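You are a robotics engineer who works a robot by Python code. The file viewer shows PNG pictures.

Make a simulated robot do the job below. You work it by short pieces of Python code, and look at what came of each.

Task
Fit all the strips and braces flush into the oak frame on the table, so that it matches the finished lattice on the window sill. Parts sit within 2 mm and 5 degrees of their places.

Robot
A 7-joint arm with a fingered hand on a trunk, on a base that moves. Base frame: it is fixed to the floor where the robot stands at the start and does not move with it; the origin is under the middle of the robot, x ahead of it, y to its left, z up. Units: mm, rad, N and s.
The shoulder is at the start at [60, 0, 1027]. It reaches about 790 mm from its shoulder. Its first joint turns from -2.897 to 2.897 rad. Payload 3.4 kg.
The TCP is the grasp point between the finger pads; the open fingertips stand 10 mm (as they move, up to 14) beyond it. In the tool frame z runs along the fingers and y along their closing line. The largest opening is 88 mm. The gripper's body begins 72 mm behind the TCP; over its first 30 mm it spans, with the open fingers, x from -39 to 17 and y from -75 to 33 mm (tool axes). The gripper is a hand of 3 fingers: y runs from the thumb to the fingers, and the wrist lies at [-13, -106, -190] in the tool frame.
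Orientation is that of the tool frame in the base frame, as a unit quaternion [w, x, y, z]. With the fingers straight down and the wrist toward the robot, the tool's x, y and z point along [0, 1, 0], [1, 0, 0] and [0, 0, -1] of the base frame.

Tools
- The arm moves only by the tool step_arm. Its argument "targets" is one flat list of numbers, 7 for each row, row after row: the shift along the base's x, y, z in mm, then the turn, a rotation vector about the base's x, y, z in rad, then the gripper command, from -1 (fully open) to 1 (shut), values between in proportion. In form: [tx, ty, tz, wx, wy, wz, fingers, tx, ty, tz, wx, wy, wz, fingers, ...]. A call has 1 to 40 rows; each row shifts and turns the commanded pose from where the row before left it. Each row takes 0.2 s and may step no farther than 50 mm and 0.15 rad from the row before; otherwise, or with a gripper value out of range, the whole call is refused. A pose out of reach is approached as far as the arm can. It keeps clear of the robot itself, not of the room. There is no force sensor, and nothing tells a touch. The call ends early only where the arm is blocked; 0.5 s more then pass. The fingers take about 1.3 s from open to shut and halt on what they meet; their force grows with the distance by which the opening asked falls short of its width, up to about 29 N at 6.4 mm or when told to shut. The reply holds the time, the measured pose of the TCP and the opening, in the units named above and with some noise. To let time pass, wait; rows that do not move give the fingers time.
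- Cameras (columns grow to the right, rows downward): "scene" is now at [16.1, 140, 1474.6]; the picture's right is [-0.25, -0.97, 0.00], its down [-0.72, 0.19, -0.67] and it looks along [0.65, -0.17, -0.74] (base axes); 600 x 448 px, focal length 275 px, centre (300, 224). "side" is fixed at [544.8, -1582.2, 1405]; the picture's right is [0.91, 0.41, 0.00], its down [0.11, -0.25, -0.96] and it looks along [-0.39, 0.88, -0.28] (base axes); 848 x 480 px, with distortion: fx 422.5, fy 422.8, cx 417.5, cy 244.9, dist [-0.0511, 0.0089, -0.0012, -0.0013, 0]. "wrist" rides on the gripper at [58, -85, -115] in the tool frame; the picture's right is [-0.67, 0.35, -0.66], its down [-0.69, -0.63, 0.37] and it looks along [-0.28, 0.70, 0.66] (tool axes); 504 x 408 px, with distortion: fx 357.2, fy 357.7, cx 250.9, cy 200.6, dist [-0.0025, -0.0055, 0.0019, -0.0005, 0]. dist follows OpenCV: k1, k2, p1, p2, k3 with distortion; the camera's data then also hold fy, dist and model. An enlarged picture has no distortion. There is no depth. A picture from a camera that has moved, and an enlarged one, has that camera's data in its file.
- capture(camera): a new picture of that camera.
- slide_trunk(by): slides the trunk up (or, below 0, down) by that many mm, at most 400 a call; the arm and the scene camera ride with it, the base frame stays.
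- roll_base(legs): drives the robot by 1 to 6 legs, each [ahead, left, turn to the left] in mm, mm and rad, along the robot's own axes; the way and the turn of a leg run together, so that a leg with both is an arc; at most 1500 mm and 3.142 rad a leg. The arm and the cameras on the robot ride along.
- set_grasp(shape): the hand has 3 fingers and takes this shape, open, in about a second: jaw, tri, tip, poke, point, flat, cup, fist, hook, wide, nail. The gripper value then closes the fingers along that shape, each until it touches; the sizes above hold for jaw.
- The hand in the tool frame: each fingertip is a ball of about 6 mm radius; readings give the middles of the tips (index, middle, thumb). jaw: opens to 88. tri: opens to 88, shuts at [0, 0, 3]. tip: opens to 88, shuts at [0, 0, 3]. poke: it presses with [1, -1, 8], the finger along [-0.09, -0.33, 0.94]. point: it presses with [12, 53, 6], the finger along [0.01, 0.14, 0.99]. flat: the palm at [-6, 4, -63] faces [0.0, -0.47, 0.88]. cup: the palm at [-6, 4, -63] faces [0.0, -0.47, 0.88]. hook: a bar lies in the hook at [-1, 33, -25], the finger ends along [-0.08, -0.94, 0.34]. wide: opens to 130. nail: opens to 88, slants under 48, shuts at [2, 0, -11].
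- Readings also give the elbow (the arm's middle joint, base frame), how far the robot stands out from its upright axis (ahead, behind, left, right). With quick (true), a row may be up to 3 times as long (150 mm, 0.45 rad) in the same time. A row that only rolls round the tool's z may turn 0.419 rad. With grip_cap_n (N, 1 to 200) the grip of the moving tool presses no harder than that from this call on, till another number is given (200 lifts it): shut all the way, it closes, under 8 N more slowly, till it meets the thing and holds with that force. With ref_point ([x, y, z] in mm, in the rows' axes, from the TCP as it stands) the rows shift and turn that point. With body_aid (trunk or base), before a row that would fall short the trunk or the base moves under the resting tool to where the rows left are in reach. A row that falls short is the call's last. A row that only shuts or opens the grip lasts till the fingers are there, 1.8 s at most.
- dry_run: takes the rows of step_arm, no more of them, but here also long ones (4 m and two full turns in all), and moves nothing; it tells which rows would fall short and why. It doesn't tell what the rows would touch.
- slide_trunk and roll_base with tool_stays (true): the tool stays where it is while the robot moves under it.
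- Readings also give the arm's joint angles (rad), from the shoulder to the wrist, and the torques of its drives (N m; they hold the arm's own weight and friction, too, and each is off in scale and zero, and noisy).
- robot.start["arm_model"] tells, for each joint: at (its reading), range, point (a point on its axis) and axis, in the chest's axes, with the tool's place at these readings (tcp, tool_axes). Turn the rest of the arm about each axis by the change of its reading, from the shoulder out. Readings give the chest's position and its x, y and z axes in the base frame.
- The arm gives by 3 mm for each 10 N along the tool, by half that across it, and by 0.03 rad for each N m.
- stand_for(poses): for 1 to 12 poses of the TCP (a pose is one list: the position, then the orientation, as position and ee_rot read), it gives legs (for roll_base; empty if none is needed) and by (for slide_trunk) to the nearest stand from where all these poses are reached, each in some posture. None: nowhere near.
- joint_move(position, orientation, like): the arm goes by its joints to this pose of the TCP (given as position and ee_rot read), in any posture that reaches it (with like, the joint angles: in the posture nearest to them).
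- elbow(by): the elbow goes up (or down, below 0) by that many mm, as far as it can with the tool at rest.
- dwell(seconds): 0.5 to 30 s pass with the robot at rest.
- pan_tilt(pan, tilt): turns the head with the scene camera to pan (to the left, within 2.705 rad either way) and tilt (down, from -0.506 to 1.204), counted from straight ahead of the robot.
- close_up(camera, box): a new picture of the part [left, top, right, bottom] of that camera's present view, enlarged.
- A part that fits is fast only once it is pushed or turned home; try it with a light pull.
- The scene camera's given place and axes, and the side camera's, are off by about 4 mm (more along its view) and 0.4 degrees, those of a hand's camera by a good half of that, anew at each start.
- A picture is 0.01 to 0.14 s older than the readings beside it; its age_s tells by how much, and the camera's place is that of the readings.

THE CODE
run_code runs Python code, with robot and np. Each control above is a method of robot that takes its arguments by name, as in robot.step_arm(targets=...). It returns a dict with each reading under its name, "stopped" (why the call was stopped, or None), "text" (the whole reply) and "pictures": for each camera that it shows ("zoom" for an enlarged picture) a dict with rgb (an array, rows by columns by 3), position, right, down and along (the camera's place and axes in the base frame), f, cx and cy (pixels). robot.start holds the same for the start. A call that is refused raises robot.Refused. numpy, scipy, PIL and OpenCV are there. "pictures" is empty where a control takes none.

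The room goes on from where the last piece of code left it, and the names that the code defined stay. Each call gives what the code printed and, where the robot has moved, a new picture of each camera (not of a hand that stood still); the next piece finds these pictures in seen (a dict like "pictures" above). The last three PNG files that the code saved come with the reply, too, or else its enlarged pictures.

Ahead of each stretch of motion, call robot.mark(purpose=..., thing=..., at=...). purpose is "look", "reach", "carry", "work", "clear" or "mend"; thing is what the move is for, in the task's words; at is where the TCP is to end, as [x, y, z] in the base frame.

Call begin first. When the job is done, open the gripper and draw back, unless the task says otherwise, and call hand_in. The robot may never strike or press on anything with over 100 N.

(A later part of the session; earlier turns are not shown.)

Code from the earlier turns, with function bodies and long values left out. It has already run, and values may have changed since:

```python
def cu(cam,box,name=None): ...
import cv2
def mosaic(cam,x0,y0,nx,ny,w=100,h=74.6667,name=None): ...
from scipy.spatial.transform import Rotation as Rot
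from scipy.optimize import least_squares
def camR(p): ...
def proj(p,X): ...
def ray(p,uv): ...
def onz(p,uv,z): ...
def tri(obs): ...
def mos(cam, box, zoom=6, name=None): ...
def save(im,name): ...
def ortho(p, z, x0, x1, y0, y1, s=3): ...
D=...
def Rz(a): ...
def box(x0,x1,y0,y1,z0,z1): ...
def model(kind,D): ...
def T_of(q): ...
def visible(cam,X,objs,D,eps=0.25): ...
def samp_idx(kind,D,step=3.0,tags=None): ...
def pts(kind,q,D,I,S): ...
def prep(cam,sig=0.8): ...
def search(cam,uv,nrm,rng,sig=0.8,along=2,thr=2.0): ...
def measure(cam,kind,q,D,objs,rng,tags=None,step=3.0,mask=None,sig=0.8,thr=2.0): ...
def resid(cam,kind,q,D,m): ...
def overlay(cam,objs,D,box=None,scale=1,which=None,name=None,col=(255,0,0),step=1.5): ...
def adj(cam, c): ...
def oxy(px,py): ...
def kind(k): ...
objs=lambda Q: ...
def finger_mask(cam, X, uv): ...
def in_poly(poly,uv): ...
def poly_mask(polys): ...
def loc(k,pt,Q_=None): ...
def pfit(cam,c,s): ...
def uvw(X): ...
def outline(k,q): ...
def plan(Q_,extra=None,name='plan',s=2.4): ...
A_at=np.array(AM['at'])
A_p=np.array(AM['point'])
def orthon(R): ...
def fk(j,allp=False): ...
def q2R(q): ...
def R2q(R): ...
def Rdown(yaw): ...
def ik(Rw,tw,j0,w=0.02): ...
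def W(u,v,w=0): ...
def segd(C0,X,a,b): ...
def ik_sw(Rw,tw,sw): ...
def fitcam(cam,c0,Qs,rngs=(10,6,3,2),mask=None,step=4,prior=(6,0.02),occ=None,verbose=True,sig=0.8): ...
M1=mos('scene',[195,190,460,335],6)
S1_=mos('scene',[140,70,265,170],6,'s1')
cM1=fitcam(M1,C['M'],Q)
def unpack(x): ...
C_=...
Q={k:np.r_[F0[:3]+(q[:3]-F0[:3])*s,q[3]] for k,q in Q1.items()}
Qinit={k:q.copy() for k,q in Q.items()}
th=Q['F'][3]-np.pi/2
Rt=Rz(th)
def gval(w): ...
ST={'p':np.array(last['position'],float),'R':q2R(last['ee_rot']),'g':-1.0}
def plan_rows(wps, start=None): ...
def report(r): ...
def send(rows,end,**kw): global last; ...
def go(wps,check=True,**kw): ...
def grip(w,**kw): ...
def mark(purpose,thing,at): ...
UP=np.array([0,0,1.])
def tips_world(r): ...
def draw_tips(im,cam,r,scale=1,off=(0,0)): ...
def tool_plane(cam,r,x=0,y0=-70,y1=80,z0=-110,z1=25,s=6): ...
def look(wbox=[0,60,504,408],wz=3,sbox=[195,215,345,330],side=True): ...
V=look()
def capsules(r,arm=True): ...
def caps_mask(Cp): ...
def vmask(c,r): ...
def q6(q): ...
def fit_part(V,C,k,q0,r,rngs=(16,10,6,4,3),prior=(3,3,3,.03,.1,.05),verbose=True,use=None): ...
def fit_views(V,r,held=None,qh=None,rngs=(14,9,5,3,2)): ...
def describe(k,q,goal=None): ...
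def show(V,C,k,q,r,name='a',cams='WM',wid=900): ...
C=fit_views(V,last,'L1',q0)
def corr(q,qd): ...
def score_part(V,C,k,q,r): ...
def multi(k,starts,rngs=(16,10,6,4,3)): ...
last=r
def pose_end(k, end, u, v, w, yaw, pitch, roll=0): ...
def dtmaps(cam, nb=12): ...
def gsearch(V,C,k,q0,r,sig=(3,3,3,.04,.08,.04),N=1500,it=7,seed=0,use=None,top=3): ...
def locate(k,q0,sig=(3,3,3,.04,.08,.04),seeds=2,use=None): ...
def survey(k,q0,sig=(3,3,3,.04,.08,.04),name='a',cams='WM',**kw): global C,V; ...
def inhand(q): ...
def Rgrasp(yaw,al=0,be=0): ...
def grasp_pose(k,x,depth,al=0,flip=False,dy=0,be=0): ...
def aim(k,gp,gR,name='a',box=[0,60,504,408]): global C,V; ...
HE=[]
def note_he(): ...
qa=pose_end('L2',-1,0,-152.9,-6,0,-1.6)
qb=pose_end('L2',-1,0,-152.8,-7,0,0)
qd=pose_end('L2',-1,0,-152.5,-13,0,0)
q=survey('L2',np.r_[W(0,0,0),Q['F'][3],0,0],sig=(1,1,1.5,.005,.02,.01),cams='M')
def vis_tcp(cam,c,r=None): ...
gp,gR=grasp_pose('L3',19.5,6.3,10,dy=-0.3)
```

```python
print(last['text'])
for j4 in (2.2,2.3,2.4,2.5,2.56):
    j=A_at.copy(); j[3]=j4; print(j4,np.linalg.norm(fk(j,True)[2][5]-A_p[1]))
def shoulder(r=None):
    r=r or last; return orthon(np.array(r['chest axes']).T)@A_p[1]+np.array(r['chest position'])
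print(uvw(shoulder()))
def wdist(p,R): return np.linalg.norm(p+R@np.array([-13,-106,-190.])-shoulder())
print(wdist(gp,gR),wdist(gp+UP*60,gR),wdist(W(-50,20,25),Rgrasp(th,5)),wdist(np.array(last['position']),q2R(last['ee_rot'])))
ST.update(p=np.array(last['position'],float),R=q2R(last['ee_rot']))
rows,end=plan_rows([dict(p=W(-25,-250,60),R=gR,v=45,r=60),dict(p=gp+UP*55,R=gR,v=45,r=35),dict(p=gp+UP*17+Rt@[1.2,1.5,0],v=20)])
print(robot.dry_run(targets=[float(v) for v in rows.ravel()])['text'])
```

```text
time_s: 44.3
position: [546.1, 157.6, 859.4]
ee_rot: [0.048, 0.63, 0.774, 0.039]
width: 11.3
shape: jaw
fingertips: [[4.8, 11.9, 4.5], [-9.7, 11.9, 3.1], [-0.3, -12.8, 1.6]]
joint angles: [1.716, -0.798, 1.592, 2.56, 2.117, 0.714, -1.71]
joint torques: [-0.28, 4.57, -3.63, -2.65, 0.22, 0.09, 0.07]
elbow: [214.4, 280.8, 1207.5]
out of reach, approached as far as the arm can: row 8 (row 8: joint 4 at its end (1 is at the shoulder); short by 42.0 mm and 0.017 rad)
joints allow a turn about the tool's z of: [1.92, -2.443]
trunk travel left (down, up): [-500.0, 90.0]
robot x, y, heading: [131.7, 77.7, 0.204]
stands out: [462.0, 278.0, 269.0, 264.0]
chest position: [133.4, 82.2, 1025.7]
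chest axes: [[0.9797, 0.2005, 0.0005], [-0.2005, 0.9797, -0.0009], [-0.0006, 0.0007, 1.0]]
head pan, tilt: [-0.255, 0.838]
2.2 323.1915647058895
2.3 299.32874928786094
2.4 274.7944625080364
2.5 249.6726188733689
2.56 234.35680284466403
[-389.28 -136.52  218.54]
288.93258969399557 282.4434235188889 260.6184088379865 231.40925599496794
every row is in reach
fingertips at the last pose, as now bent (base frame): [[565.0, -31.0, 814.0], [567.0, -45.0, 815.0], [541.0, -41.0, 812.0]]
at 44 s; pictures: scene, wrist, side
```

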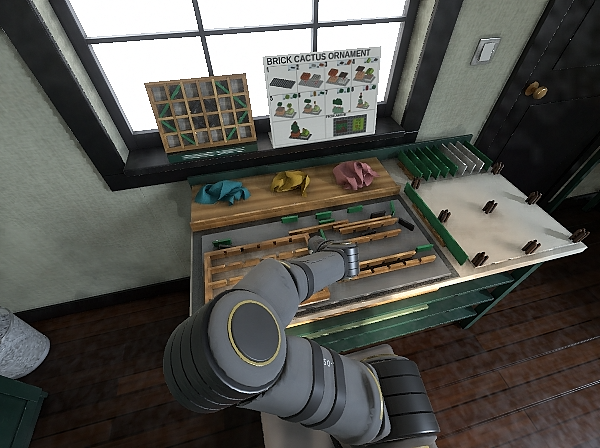

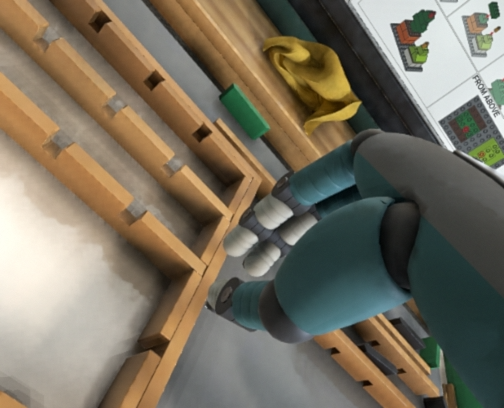

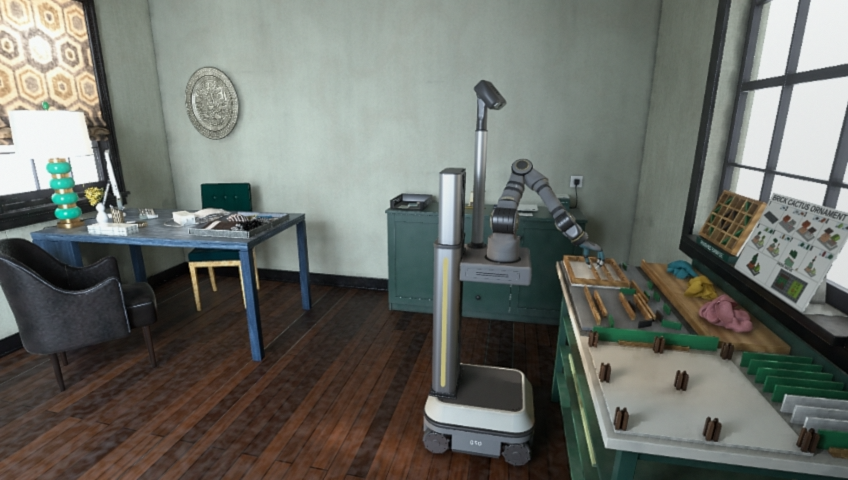

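```python
src=r'''
def go(wps,check=True,**kw):
    rows,end=plan_rows(wps)
    p=ST['p'].copy();R=ST['R'].copy();ds=[]
    for w in rows:
        p=p+w[:3];R=Rot.from_rotvec(w[3:6]).as_matrix()@R; ds.append(wdist(p,R))
    if min(ds[1:] or ds)<241 or max(ds)>565: raise RuntimeError('wrist distance %s'%np.round(ds))
    if check and len(rows)>4:
        d=robot.dry_run(targets=[float(v) for v in rows[:40].ravel()])
        if not d['text'].startswith('every row is in reach\n'): print(d['text']); raise RuntimeError('not in reach')
    r=send(rows,end,**kw)
    if 'out of reach' in r['text'] or 'short by' in r['text']:
        print(r['text']); ST.update(p=np.array(r['position'],float),R=q2R(r['ee_rot'])); raise RuntimeError('fell short')
    return r
'''
open('lib8.py','w').write(src); exec(src)
ex=np.array(last['fingertips'])@gR.T+end['p']; print(ex)
assert np.abs(ex-np.array([[565.0,-31,814],[567,-45,815],[541,-41,812]])).max()<3
r=go([dict(p=W(-15,-235,60),R=gR,v=45,r=60),dict(p=gp+UP*55,R=gR,v=45,r=35),dict(p=gp+UP*17+Rt@[1.2,1.5,0],v=20)])
p,R=aim('L3',gp,gR); note_he()
```

```text
[[561.77 -30.42 811.06]
 [564.35 -44.69 812.44]
 [538.4  -40.25 809.63]]
Traceback (most recent call last):
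  File "code48", line 19, in <module>
    assert np.abs(ex-np.array([[565.0,-31,814],[567,-45,815],[541,-41,812]])).max()<3
           ^^^^^^^^^^^^^^^^^^^^^^^^^^^^^^^^^^^^^^^^^^^^^^^^^^^^^^^^^^^^^^^^^^^^^^^^^^
AssertionError
at 44 s; pictures: none, as the robot has not moved
```

```python
ST['p']=ST['p']+[2.8,-0.5,2.6]
r=go([dict(p=W(-15,-235,60),R=gR,v=45,r=60),dict(p=gp+UP*55,R=gR,v=45,r=35),dict(p=gp+UP*17+Rt@[1.2,1.5,0],v=20)])
p,R=aim('L3',gp,gR); note_he()
```

```text
Traceback (most recent call last):
  File "code49", line 3, in <module>
    r=go([dict(p=W(-15,-235,60),R=gR,v=45,r=60),dict(p=gp+UP*55,R=gR,v=45,r=35),dict(p=gp+UP*17+Rt@[1.2,1.5,0],v=20)])
RuntimeError: wrist distance [235. 239. 247. 257. 267. 275. 281. 284. 286.]
at 44 s; pictures: none, as the robot has not moved
```

```python
r=go([dict(p=W(15,-200,60),v=45,r=70),dict(p=gp+UP*55,R=gR,v=45,r=35),dict(p=gp+UP*17+Rt@[1.2,1.5,0],v=20)])
p,R=aim('L3',gp,gR); note_he()
```

```text
t 46.7 stopped: None | tcp uvw [ -65.11 -333.74    4.11] err [-0.99  0.35 -1.83] rot err deg [ 0.09 -0.04 -0.12] width 11.3
   tips [[4.8, 11.9, 4.5], [-9.7, 11.9, 3.1], [-0.3, -12.8, 1.6]] j [2.833, -0.939, 1.955, 2.353, 2.138, 1.271, -2.232] tq [-0.95, 6.94, -3.96, -1.67, 0.38, 0.32, 0.11]
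fitcam n 824 med 0.21 [-1.45 -0.33 -0.39] [-0.15 -0.18  0.07]
vision tcp - grasp (uvw) [ 0.03  1.62 14.22] rot [ 0.03  0.13 -0.18]
at 47 s; pictures: scene, wrist, side, a.png
```

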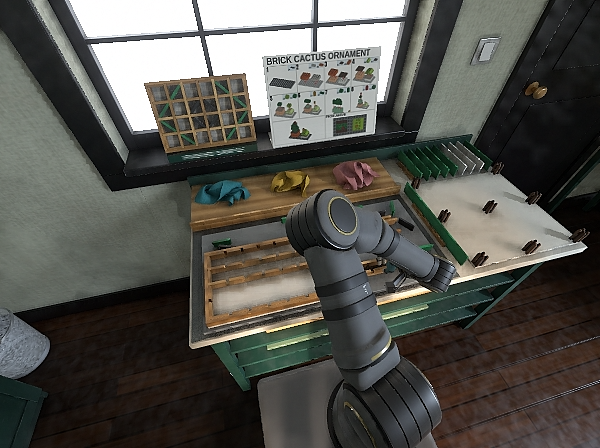

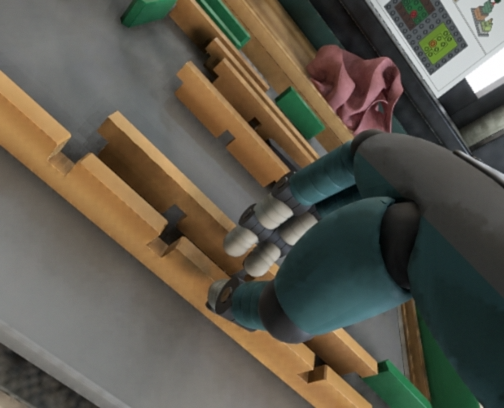

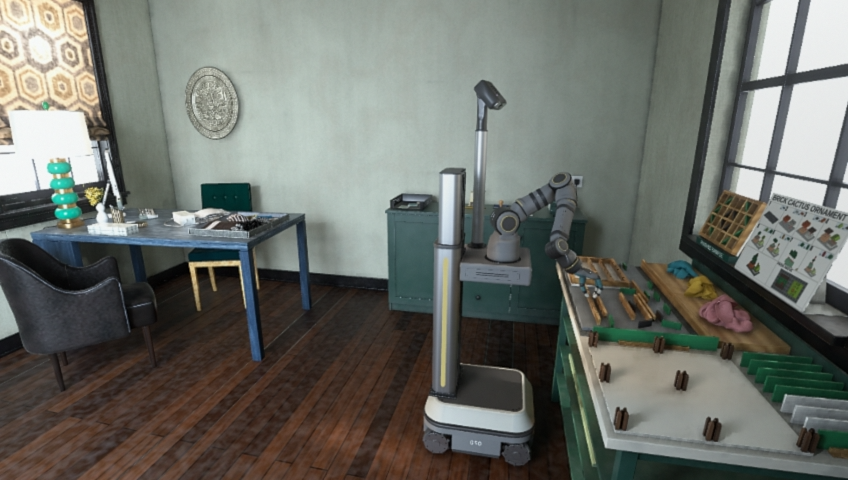

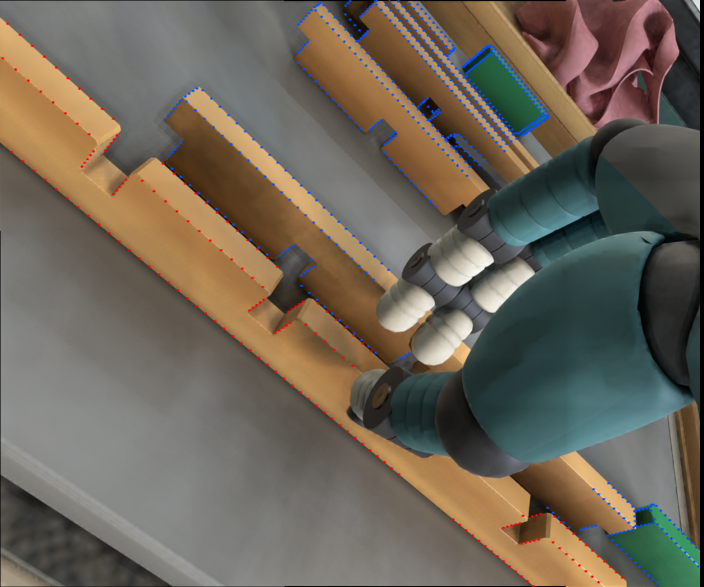

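```python
def hand_for(qd,centre,ypr):
    Rq,tq=T_of(q6(qd)); Rr=Rot.from_euler('ZYX',np.radians(ypr)).as_matrix()
    R=Rq@Rr.T@np.diag([1,-1,-1]); return dict(p=tq-R@np.array(centre,float),R=R)
def descend_close(p,gp,extra=1.0,cap=7.5,v=6):
    e=p-gp; eh=e*[1,1,0]
    rows,end=plan_rows([dict(p=ST['p']-eh-UP*3,v=v,r=1.5),dict(p=ST['p']-e-UP*extra,v=v)])
    rows=np.vstack([rows,[0,0,0,0,0,0,ST['g']],[0,0,0,0,0,0,1.0]]); end['g']=1.0
    return send(rows,end,grip_cap_n=cap)
r=descend_close(p,gp+Rt@[0,0.8,0],extra=1.3)
assert 1.5<r['width']<7
qd=pose_end('L3',-1,-50,-150.3,7,0,-2.2)
c=hand_for(qd,(-21,-0.5,-2.5),(0,-2.6,4.8))
mark('carry','long strip',c['p'])
r=go([dict(p=ST['p']+UP*58,v=16,r=22),dict(p=W(32,-160,60),R=c['R'],v=35,r=150),dict(p=c['p']+UP*6,v=35,r=6),dict(p=c['p'],v=10)])
q=survey('L3',qd); inhand(q); note_he()
```

```text
t 48.7 stopped: None | tcp uvw [ -62.97 -335.8   -10.49] err [ 1.19 -0.89 -0.9 ] rot err deg [ 0.1   0.12 -0.12] width 3.7
   tips [[5.6, 5.8, 4.3], [-9.8, 6.8, 2.6], [-0.2, -10.2, 2.3]] j [2.838, -1.042, 1.976, 2.334, 2.215, 1.326, -2.222] tq [-0.55, 7.21, -4.25, -1.71, 0.42, 0.44, 0.07]
t 52.6 stopped: None | tcp uvw [-49.7   19.92  32.41] err [-0.49 -2.23  0.65] rot err deg [-0.27  0.38 -0.23] width 3.0
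   tips [[5.6, 5.8, 4.3], [-9.8, 6.8, 2.6], [0.1, -9.1, 2.2]] j [1.251, -0.82, 1.768, 2.442, 1.908, 0.284, -0.988] tq [-0.91, 4.91, -3.78, -2.93, 0.17, -0.11, 0.09]
fitcam n 652 med 0.32 [-0.87 -1.08 -0.43] [-0.25 -0.19  0.1 ]
fitcam n 1613 med 0.15 [ 0.85 -3.39  2.31] [ 0.04 -0.2   0.13]
fitcam n 2363 med 0.18 [1.07 2.31 4.17] [ 0.11  0.01 -0.08]
part L3 {'W': (205, 0.19), 'M': (202, 0.08), 'S': (286, 0.39)}
L3 top centre [-51.85   0.52  34.1 ] yaw,roll,pitch deg [ 0.51 -0.44 -1.8 ] bottom ends [-53.04 153.53  17.39] [ -50.34 -151.13    7.79]
in hand: centre [-20.15  -0.89  -3.04] yaw,pitch,roll [ 0.74 -2.35  4.08]
at 53 s; pictures: scene, wrist, side, a.png
```

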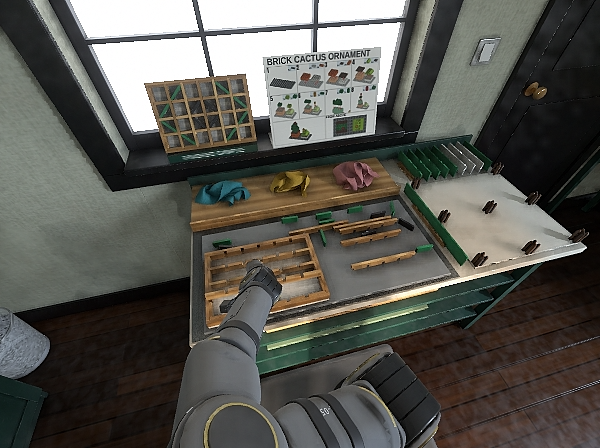

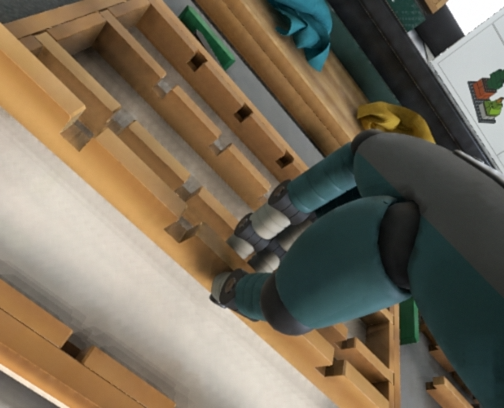

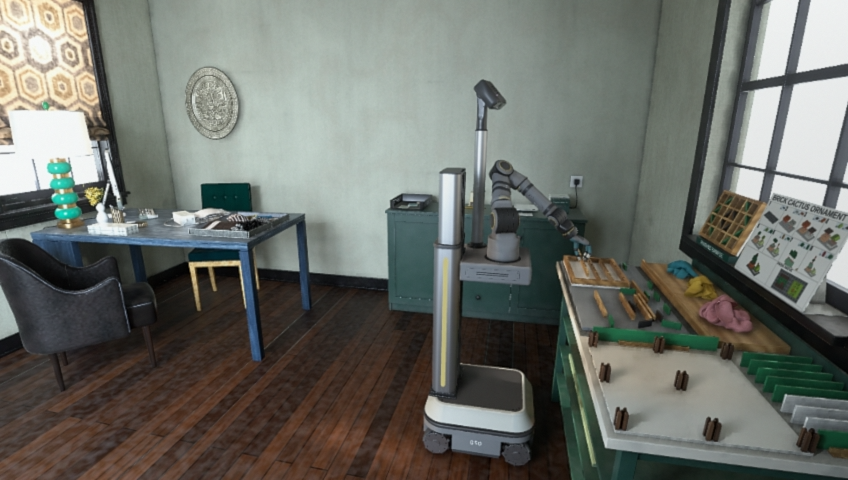

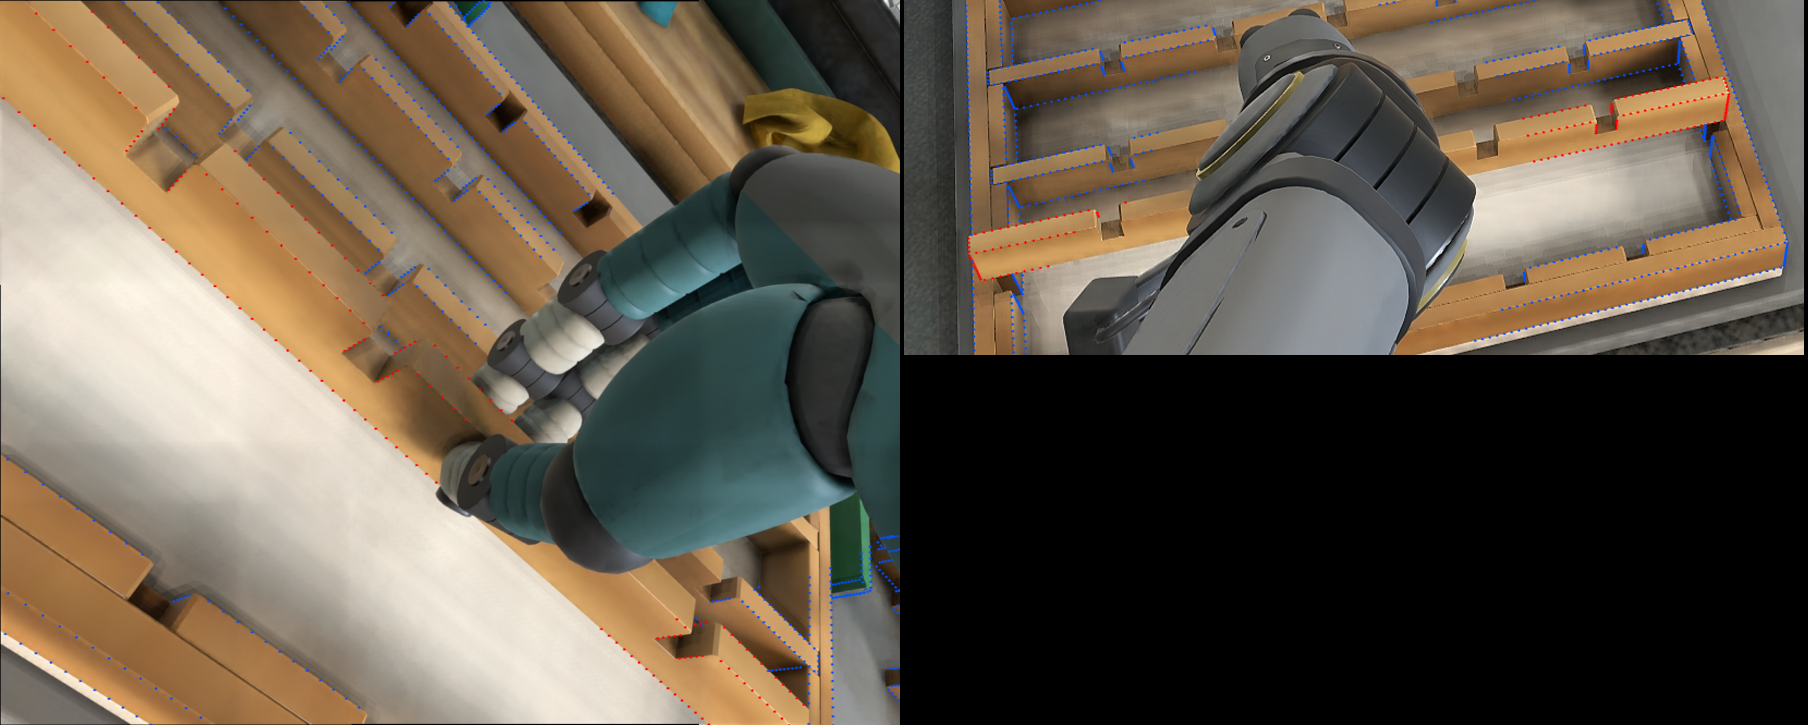

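```python
qa=pose_end('L3',-1,-50,-150.5,3,0,-2.2); qd=pose_end('L3',-1,-50,-151,-4,0,-2.0)
r=go([dict(**corr(q,qa),v=5),dict(**corr(q,qd),v=3)])
q=survey('L3',qd,cams='M'); inhand(q); note_he()
```

```text
t 53.7 stopped: None | tcp uvw [-47.49  21.32  21.01] err [-0.29 -0.87  0.47] rot err deg [ 0.15  0.12 -0.2 ] width 3.0
   tips [[5.6, 5.8, 4.3], [-9.8, 6.8, 2.6], [0.1, -9.1, 2.2]] j [1.283, -0.878, 1.805, 2.433, 1.986, 0.328, -1.011] tq [-0.33, 5.43, -4.17, -2.14, 0.18, -0.11, 0.06]
fitcam n 533 med 0.35 [-0.96  1.79  1.07] [-0.24 -0.14  0.06]
fitcam n 1639 med 0.16 [ 0.75 -3.28  2.35] [ 0.04 -0.19  0.13]
fitcam n 2329 med 0.19 [1.15 2.29 4.11] [ 0.11  0.01 -0.08]
part L3 {'W': (205, 0.19), 'M': (195, 0.08), 'S': (272, 0.33)}
L3 top centre [-50.73   1.39  23.11] yaw,roll,pitch deg [ 0.25 -0.11 -2.29] bottom ends [-51.35 154.54   7.69] [ -50.04 -150.04   -4.47]
in hand: centre [-20.11  -0.95  -2.98] yaw,pitch,roll [ 0.92 -2.26  4.03]
at 54 s; pictures: scene, wrist, side, a.png
```

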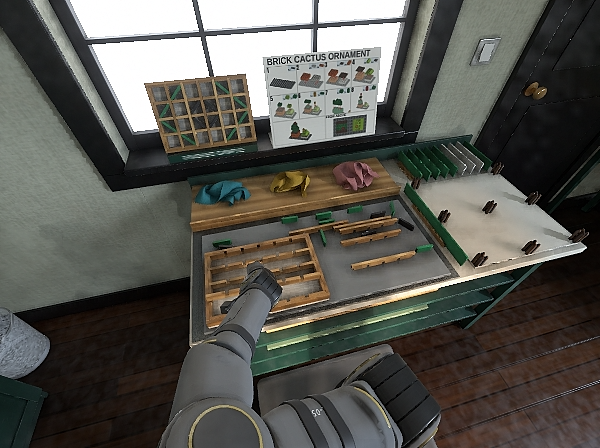

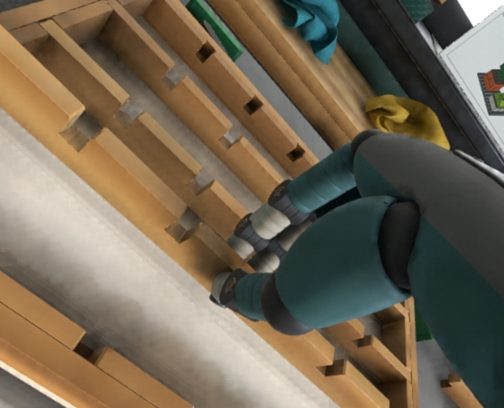

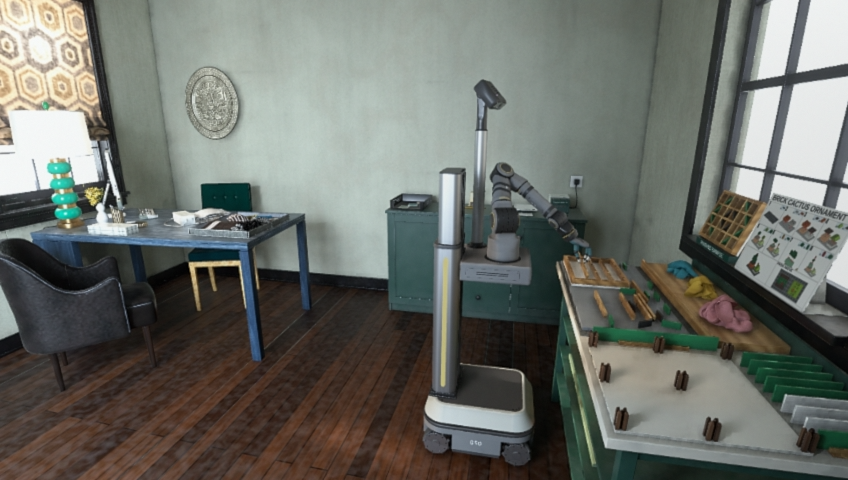

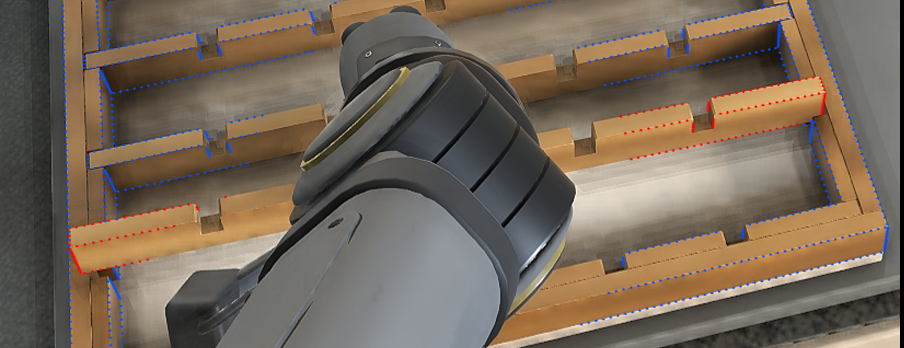

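```python
qa=pose_end('L3',-1,-50,-152.9,-7,-0.05,-1.9); qb=pose_end('L3',-1,-50,-152.8,-8,-0.05,-0.6); qd=pose_end('L3',-1,-50,-152.3,-12,0,-0.3)
r=go([dict(**corr(q,qa),v=4),dict(**corr(q,qb),v=3),dict(**corr(q,qd),v=5)])
q=survey('L3',qd,cams='M'); inhand(q); note_he()
```

```text
t 55.3 stopped: None | tcp uvw [-47.9   18.75   8.51] err [-1.51 -1.93  1.49] rot err deg [-0.2   0.18 -0.46] width 3.7
   tips [[5.6, 5.8, 4.3], [-9.8, 6.8, 2.6], [-1.2, -10.3, 1.9]] j [1.318, -0.925, 1.864, 2.405, 1.997, 0.307, -0.993] tq [-0.24, 5.95, -4.72, -2.02, 0.09, -0.67, 0.09]
fitcam n 483 med 0.29 [-0.97 -0.34 -0.14] [-0.18 -0.3   0.1 ]
fitcam n 1681 med 0.16 [ 0.74 -3.26  2.23] [ 0.05 -0.19  0.14]
fitcam n 2303 med 0.18 [1.15 2.26 3.96] [ 0.12  0.01 -0.07]
part L3 {'W': (199, 0.25), 'M': (193, 0.11), 'S': (267, 0.31)}
L3 top centre [-48.93  -0.03  11.57] yaw,roll,pitch deg [0.03 2.78 1.55] bottom ends [-50.05 151.75 -14.03] [ -49.89 -152.97   -5.79]
in hand: centre [-19.74  -1.05  -4.03] yaw,pitch,roll [ 1.32 -0.73  6.82]
at 55 s; pictures: scene, wrist, side, a.png
```

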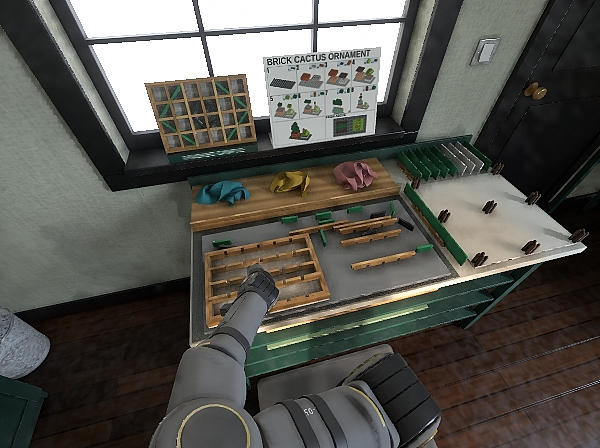

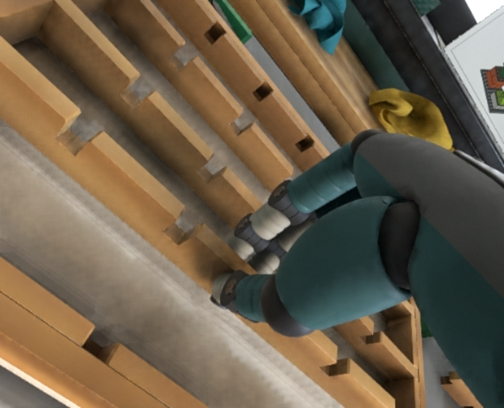

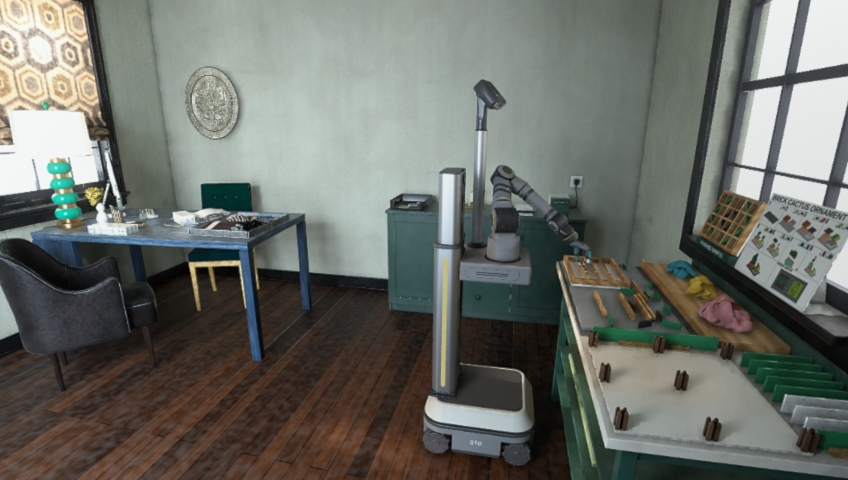

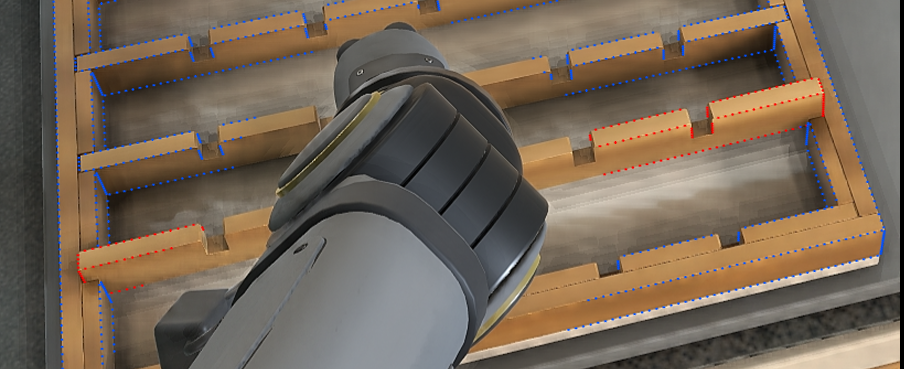

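```python
mark('carry','long strip',W(-50,20,-3))
r=go([dict(p=ST['p']+Rt@[-0.9,0.8,-3],v=3),dict(p=ST['p']+Rt@[-0.9,0.8,-12.8],v=4)])
mark('clear','long strip',ST['p'])
r=grip(14)
q=survey('L3',np.r_[W(-50,0,0),Q['F'][3],0,0],sig=(1,1,1.5,.005,.02,.01),cams='M',sbox=[195,195,445,330]); note_he()
```

```text
t 56.4 stopped: None | tcp uvw [-47.39  21.3   -4.29] err [-0.11 -0.18  1.49] rot err deg [-0.13  0.09 -0.36] width 3.7
   tips [[5.6, 5.8, 4.3], [-9.8, 6.8, 2.6], [-1.5, -9.4, 3.0]] j [1.325, -0.997, 1.895, 2.396, 2.075, 0.342, -1.009] tq [-0.33, 5.63, -3.15, -2.15, 0.16, 0.08, 0.05]
t 57.8 stopped: None | tcp uvw [-47.14  22.06  -5.89] err [ 0.15  0.58 -0.11] rot err deg [-0.04  0.16 -0.36] width 11.9
   tips [[5.2, 13.1, 3.3], [-9.5, 13.0, 2.4], [-0.9, -12.9, 3.3]] j [1.33, -1.004, 1.899, 2.395, 2.084, 0.349, -1.012] tq [-0.53, 6.73, -4.62, -1.64, 0.15, -0.19, 0.11]
fitcam n 411 med 0.30 [-0.2  -0.27 -0.44] [-0.07 -0.27  0.08]
fitcam n 2937 med 0.14 [ 0.76 -3.25  2.26] [ 0.05 -0.19  0.13]
fitcam n 2285 med 0.19 [1.17 2.3  3.96] [ 0.12  0.01 -0.07]
part L3 {'W': (197, 0.23), 'M': (188, 0.09), 'S': (257, 0.31)}
L3 top centre [-49.56   0.53  -0.06] yaw,roll,pitch deg [ 0.02  0.02 -0.04] bottom ends [-49.62 152.96 -21.47] [ -49.53 -151.87  -21.67]
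at 58 s; pictures: scene, wrist, side, a.png
```

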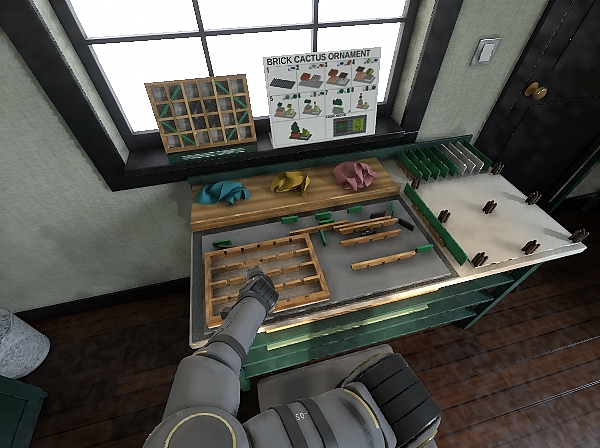

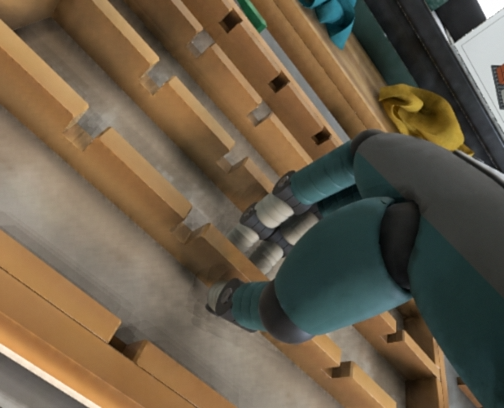

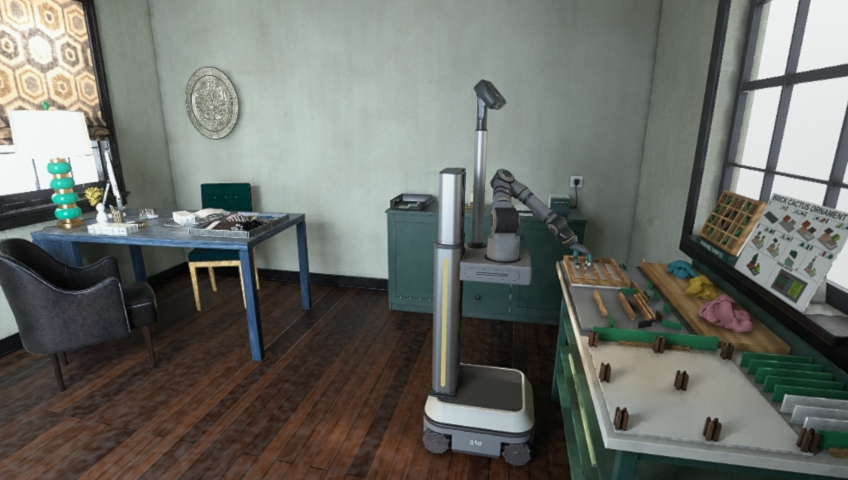

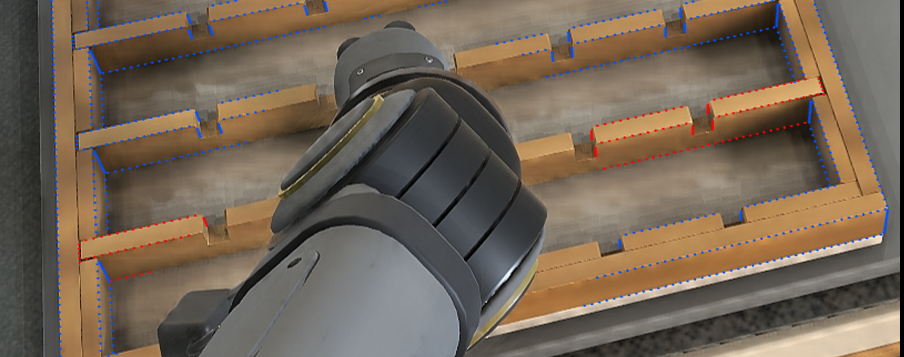

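```python
Q['L3']=np.r_[W(-49.6,0.5,-0.15),Q['F'][3]]
gp,gR=grasp_pose('S5',25,6.5,4)
mark('reach','short strip',gp)
r=go([dict(p=ST['p']+UP*48,v=25,r=28),dict(p=W(25,-150,55),R=gR,v=45,r=150),dict(p=gp+UP*55,v=45,r=35),dict(p=gp+UP*18+Rt@[0.8,0.5,0],v=20)])
p,R=aim('S5',gp,gR,name=None); note_he()
z=mos('wrist',[0,60,250,300],6); save(cv2.resize(z['rgb'],None,fx=0.7,fy=0.7,interpolation=cv2.INTER_AREA),'a')
```

```text
t 61.3 stopped: None | tcp uvw [ -34.93 -331.16    7.51] err [-1.08 -1.5   0.78] rot err deg [-0.12  0.19 -0.26] width 12.7
   tips [[5.2, 13.1, 3.3], [-9.5, 13.0, 2.4], [-0.6, -14.0, 2.2]] j [2.749, -0.974, 1.92, 2.227, 2.03, 1.152, -2.019] tq [-0.35, 7.17, -4.2, -2.24, 0.39, 0.37, 0.06]
fitcam n 574 med 0.19 [-0.16  0.11 -0.28] [-0.14 -0.14  0.18]
vision tcp - grasp (uvw) [-0.58 -0.62 16.91] rot [ 0.07  0.19 -0.15]
at 61 s; pictures: scene, wrist, side, a.png
```

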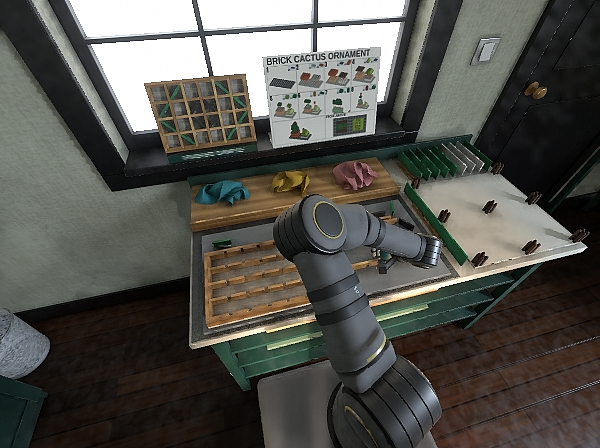

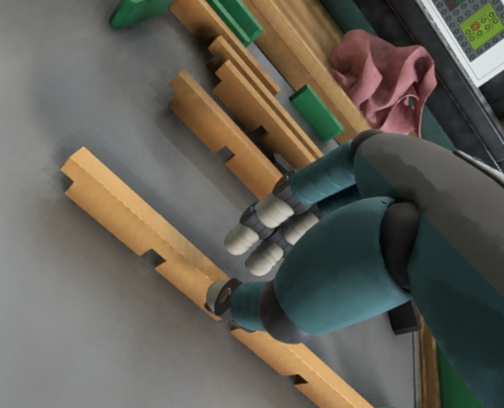

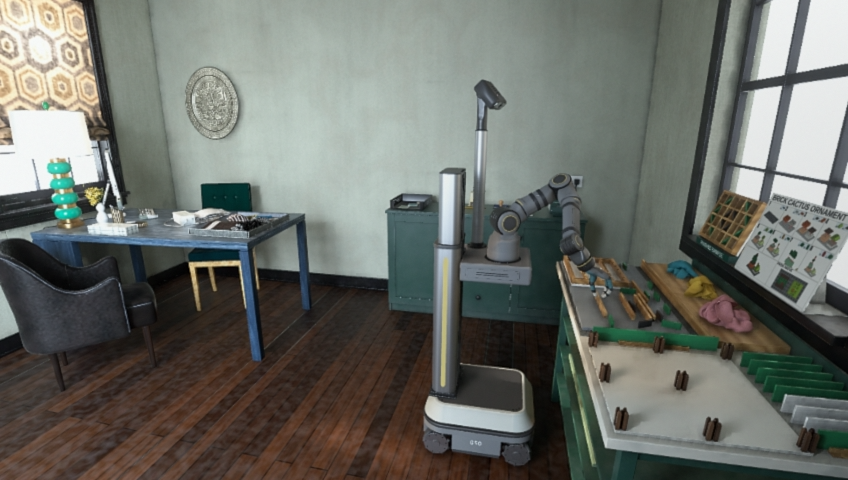

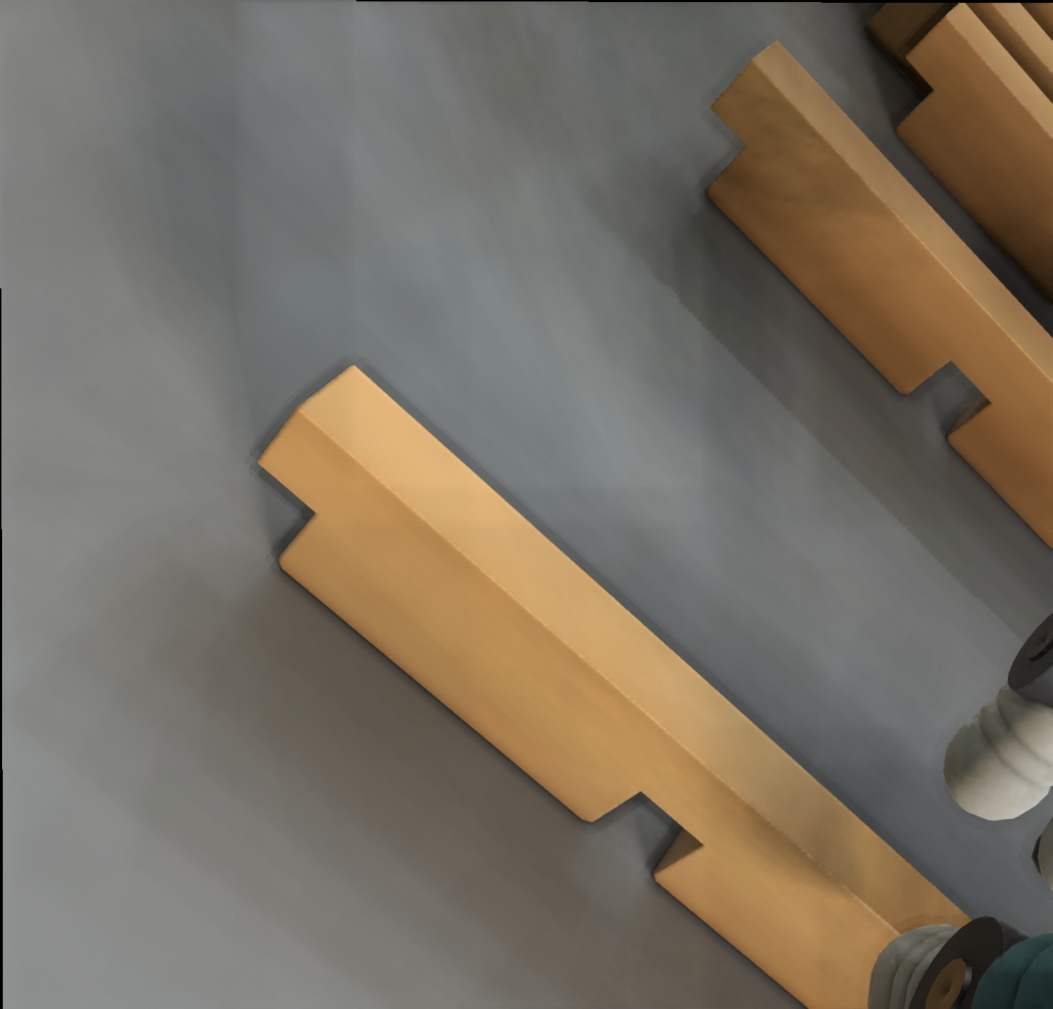

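```python
ca=adj(M1,cM1)
for k in ['S1','S2','S3','S4','S5','L1','L2','L3']:
    xs_=np.linspace(-95,95,80) if k[0]=='S' else np.array([c+d for c in(-125,-75,-25,25,75,125) for d in range(-15,16,3)])
    # the old model place suits these old offsets
    X=np.array([loc(k,(x_,0,0),Qinit) for x_ in xs_]); uv=proj(adj(M1,C_['M1']),X)
    print(k,M1['rgb'][uv[:,1].round().astype(int),uv[:,0].round().astype(int)].mean(0))
for a_,b_ in (((153,90),(259,462)),((250,80),(346,452)),((346,70),(432,440)),((440,60),(516,430)),((532,52),(599,420))):
    uv=np.linspace(a_,b_,60); print(S1_['rgb'][uv[:,1].round().astype(int),uv[:,0].round().astype(int)].mean(0))
save(np.zeros((8,8,3),np.uint8),'a')
```

```text
S1 [172.91 134.35  86.72]
S2 [184.32 145.5   93.39]
S3 [183.56 143.71  92.72]
S4 [165.55 123.88  78.14]
S5 [219.69 174.05 113.36]
L1 [175.   136.56  89.65]
L2 [178.15 135.    83.71]
L3 [197.52 152.12  94.2 ]
[121.92  95.88  60.2 ]
[153.47 128.87  86.18]
[125.05  98.12  62.28]
[155.52 131.97  90.42]
[147.08 121.23  82.13]
at 61 s; pictures: a.png
```

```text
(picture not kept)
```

```python
r=descend_close(p,gp,extra=0.8)
assert 1.5<r['width']<7
qd=pose_end('S5',-1,-102.4,50,5,-90,-1.0)
c=hand_for(qd,(-25.5,-0.7,-3.2),(0,-2.0,2.5))
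mark('carry','short strip',c['p'])
r=go([dict(p=ST['p']+UP*58,v=16,r=22),dict(p=W(30,-140,58),R=Rgrasp(th-0.8,3),v=40,r=150),dict(p=c['p']+UP*10,R=c['R'],v=40,r=10),dict(p=c['p'],v=10)])
q=survey('S5',qd); inhand(q); note_he()
```

```text
t 63.8 stopped: None | tcp uvw [ -33.42 -330.24  -10.29] err [-0.15 -1.2   0.69] rot err deg [-0.12  0.19 -0.26] width 1.9
   tips [[5.8, 6.4, 5.1], [-9.9, 8.0, 3.3], [-0.1, -9.2, 3.7]] j [2.779, -1.014, 1.976, 2.217, 2.089, 1.152, -2.051] tq [-0.67, 8.11, -4.6, -2.1, 0.36, 0.34, 0.09]
t 68.4 stopped: None | tcp uvw [24.74 49.81 25.51] err [-0.34  0.69  0.82] rot err deg [ 0.03 -0.3  -0.13] width 2.1
   tips [[5.8, 6.4, 5.1], [-9.9, 8.0, 3.3], [-0.1, -9.2, 3.7]] j [1.897, -1.274, 1.979, 1.25, 0.463, 1.45, 1.831] tq [-0.68, 11.45, -5.23, -2.17, -0.41, 0.11, 0.04]
fitcam n 640 med 0.50 [-0.32 -0.41  1.91] [-0.14  0.08 -0.02]
fitcam n 1691 med 0.18 [ 1.17 -2.99  2.16] [ 0.06 -0.21  0.16]
fitcam n 2228 med 0.21 [1.09 2.36 4.01] [ 0.12  0.01 -0.07]
part S5 {'W': (170, 0.5), 'M': (214, 0.33), 'S': (262, 0.29)}
S5 top centre [-1.18 49.53 28.69] yaw,roll,pitch deg [-87.08   0.03  -0.73] bottom ends [101.38  54.77   8.49] [-103.2    44.34    5.86]
in hand: centre [-25.01  -0.8   -4.41] yaw,pitch,roll [ 2.97 -1.82  2.51]
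at 68 s; pictures: scene, wrist, side, a.png
```

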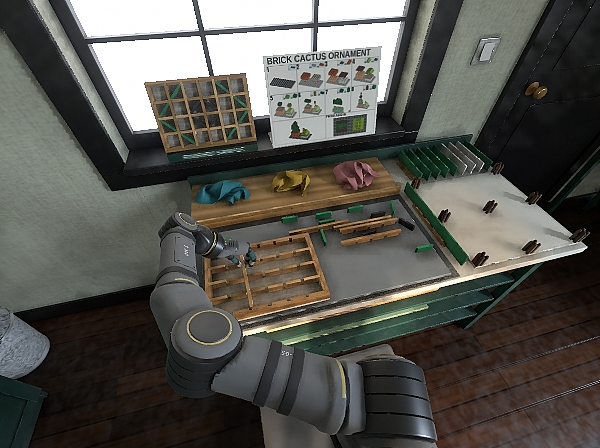

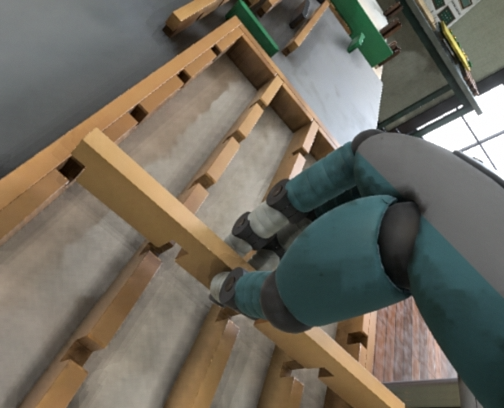

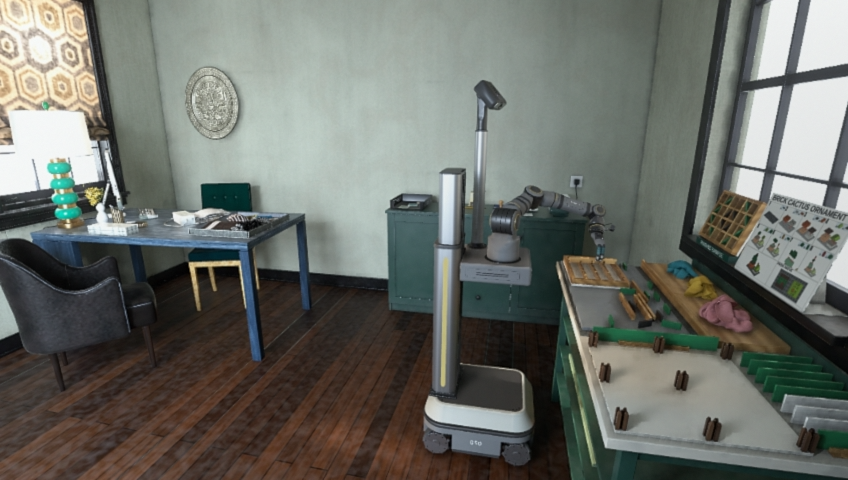

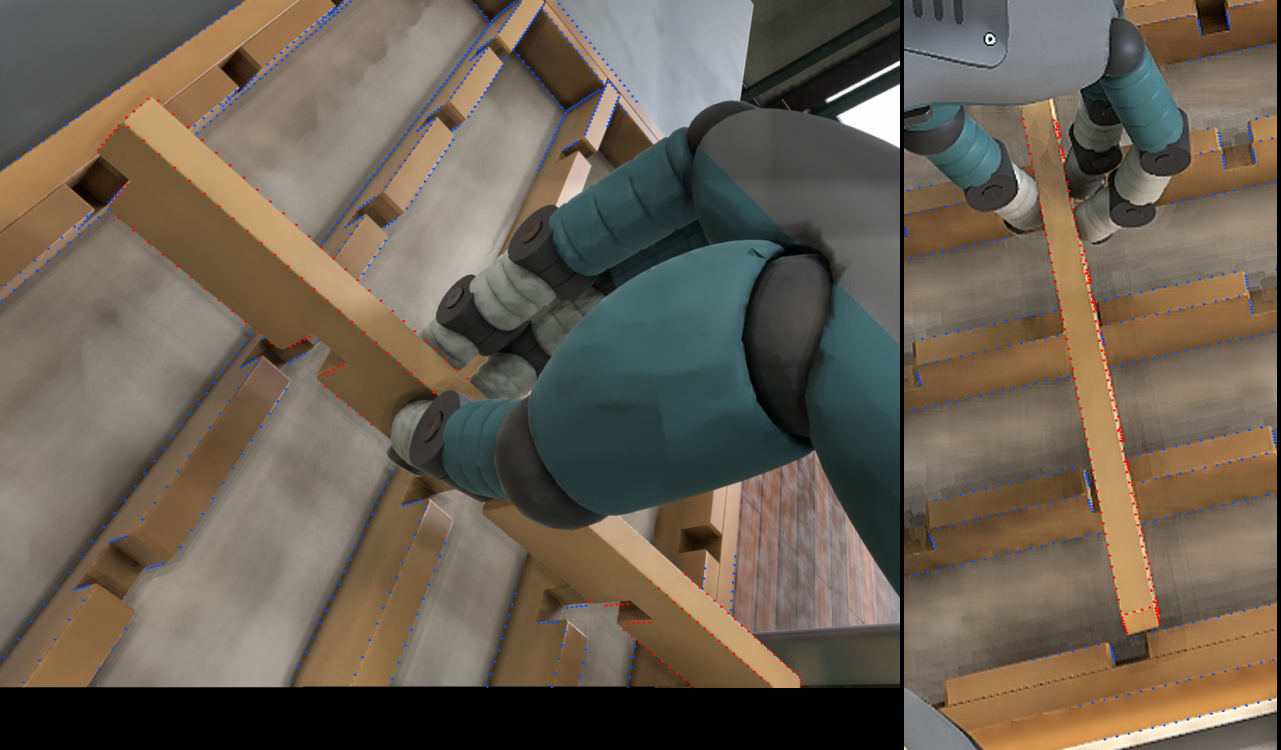

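```python
qa=pose_end('S5',-1,-102.4,50.1,2.5,-90,-0.5); qd=pose_end('S5',-1,-102.4,50.1,-7.5,-90,-0.5)
r=go([dict(**corr(q,qa),v=5),dict(**corr(q,qd),v=4)])
q=survey('S5',qd,sbox=[195,195,445,330]); inhand(q); note_he()
def refit_static(ks,held=None,qh=None,apply=False):
    occ=dict(Q)
    if held: occ[held]=qh
    ob=objs(occ); out={}
    ca={c:adj(V[c],C[c]) for c in V}
    for k in ks:
        q_=Q[k][:4].copy(); kd=kind(k)
        for rng in (4,2.5):
            ms={c:measure(ca[c],kd,q_,D,ob,rng if c=='W' else 2,mask=vmask(c,last),step=2.5,thr=1.2) for c in V}; ms={c:m for c,m in ms.items() if m}
            if not ms: break
            f=lambda x:np.r_[np.concatenate([resid(ca[c],kd,x,D,m)*{'W':0.7,'M':1.3,'S':1.0}[c] for c,m in ms.items()]),(x-Q[k][:4])/[1,1,0.3,0.02]]
            q_=least_squares(f,q_,loss='cauchy',f_scale=0.6,x_scale=[1,1,1,.01]).x
        print(k,uvw(q_),'moved',(q_[:3]-Q[k][:3])@Rt,'dyaw %.2f'%np.degrees(q_[3]-Q[k][3])); out[k]=q_
    if apply: Q.update(out)
    return out
refit_static(['F','L1','L2','L3','S1','S2','S3','S4','G5','G8'],'S5',q);
```

```text
t 70.4 stopped: None | tcp uvw [25.38 48.97 12.31] err [-0.65  0.61  1.5 ] rot err deg [-0.01 -0.02 -0.32] width 2.8
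   tips [[5.8, 6.4, 5.1], [-8.9, 7.1, 2.6], [0.3, -9.4, 3.1]] j [1.955, -1.279, 2.058, 1.199, 0.428, 1.463, 1.911] tq [-0.37, 12.56, -4.94, -2.49, -0.52, 0.06, 0.14]
fitcam n 482 med 0.57 [ 1.83 -0.4   1.02] [-0.37 -0.3   0.32]
fitcam n 2639 med 0.15 [ 0.73 -2.57  2.27] [ 0.09 -0.19  0.13]
fitcam n 2193 med 0.18 [0.89 2.13 3.62] [ 0.11  0.01 -0.08]
part S5 {'W': (164, 0.32), 'M': (177, 0.49), 'S': (228, 0.92)}
S5 top centre [ 0.59 50.8  14.01] yaw,roll,pitch deg [-91.96   0.52  -1.47] bottom ends [103.49  47.48  -4.87] [-101.18   54.47  -10.14]
in hand: centre [-24.52  -0.46  -2.34] yaw,pitch,roll [ 1.36 -2.42  2.85]
F [ 0.03 -0.03 -0.02] moved [ 0.03 -0.03 -0.02] dyaw -0.02
L1 [49.98  0.16 -0.22] moved [ 0.03  0.01 -0.07] dyaw -0.02
L2 [ 0.22 -0.    0.03] moved [ 0.22 -0.03  0.18] dyaw -0.04
L3 [-49.65   0.53  -0.17] moved [-0.05  0.03 -0.02] dyaw 0.01
S1 [ 135.03 -205.42   -8.05] moved [-0.07  0.01  0.06] dyaw -0.01
S2 [ 118.58 -351.96   -8.02] moved [-0.05  0.02  0.08] dyaw 0.03
S3 [ 103.43 -367.67   -8.1 ] moved [0.01 0.01 0.  ] dyaw 0.01
S4 [  55.08 -355.14   -8.22] moved [ 0.04 -0.02 -0.11] dyaw 0.01
G5 [  89.99 -206.04   -8.18] moved [-0.26  0.25 -0.18] dyaw -0.36
G8 [ -25.15 -496.88   -8.02] moved [ 0.01  0.   -0.01] dyaw -0.07
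at 71 s; pictures: scene, wrist, side, a.png
```

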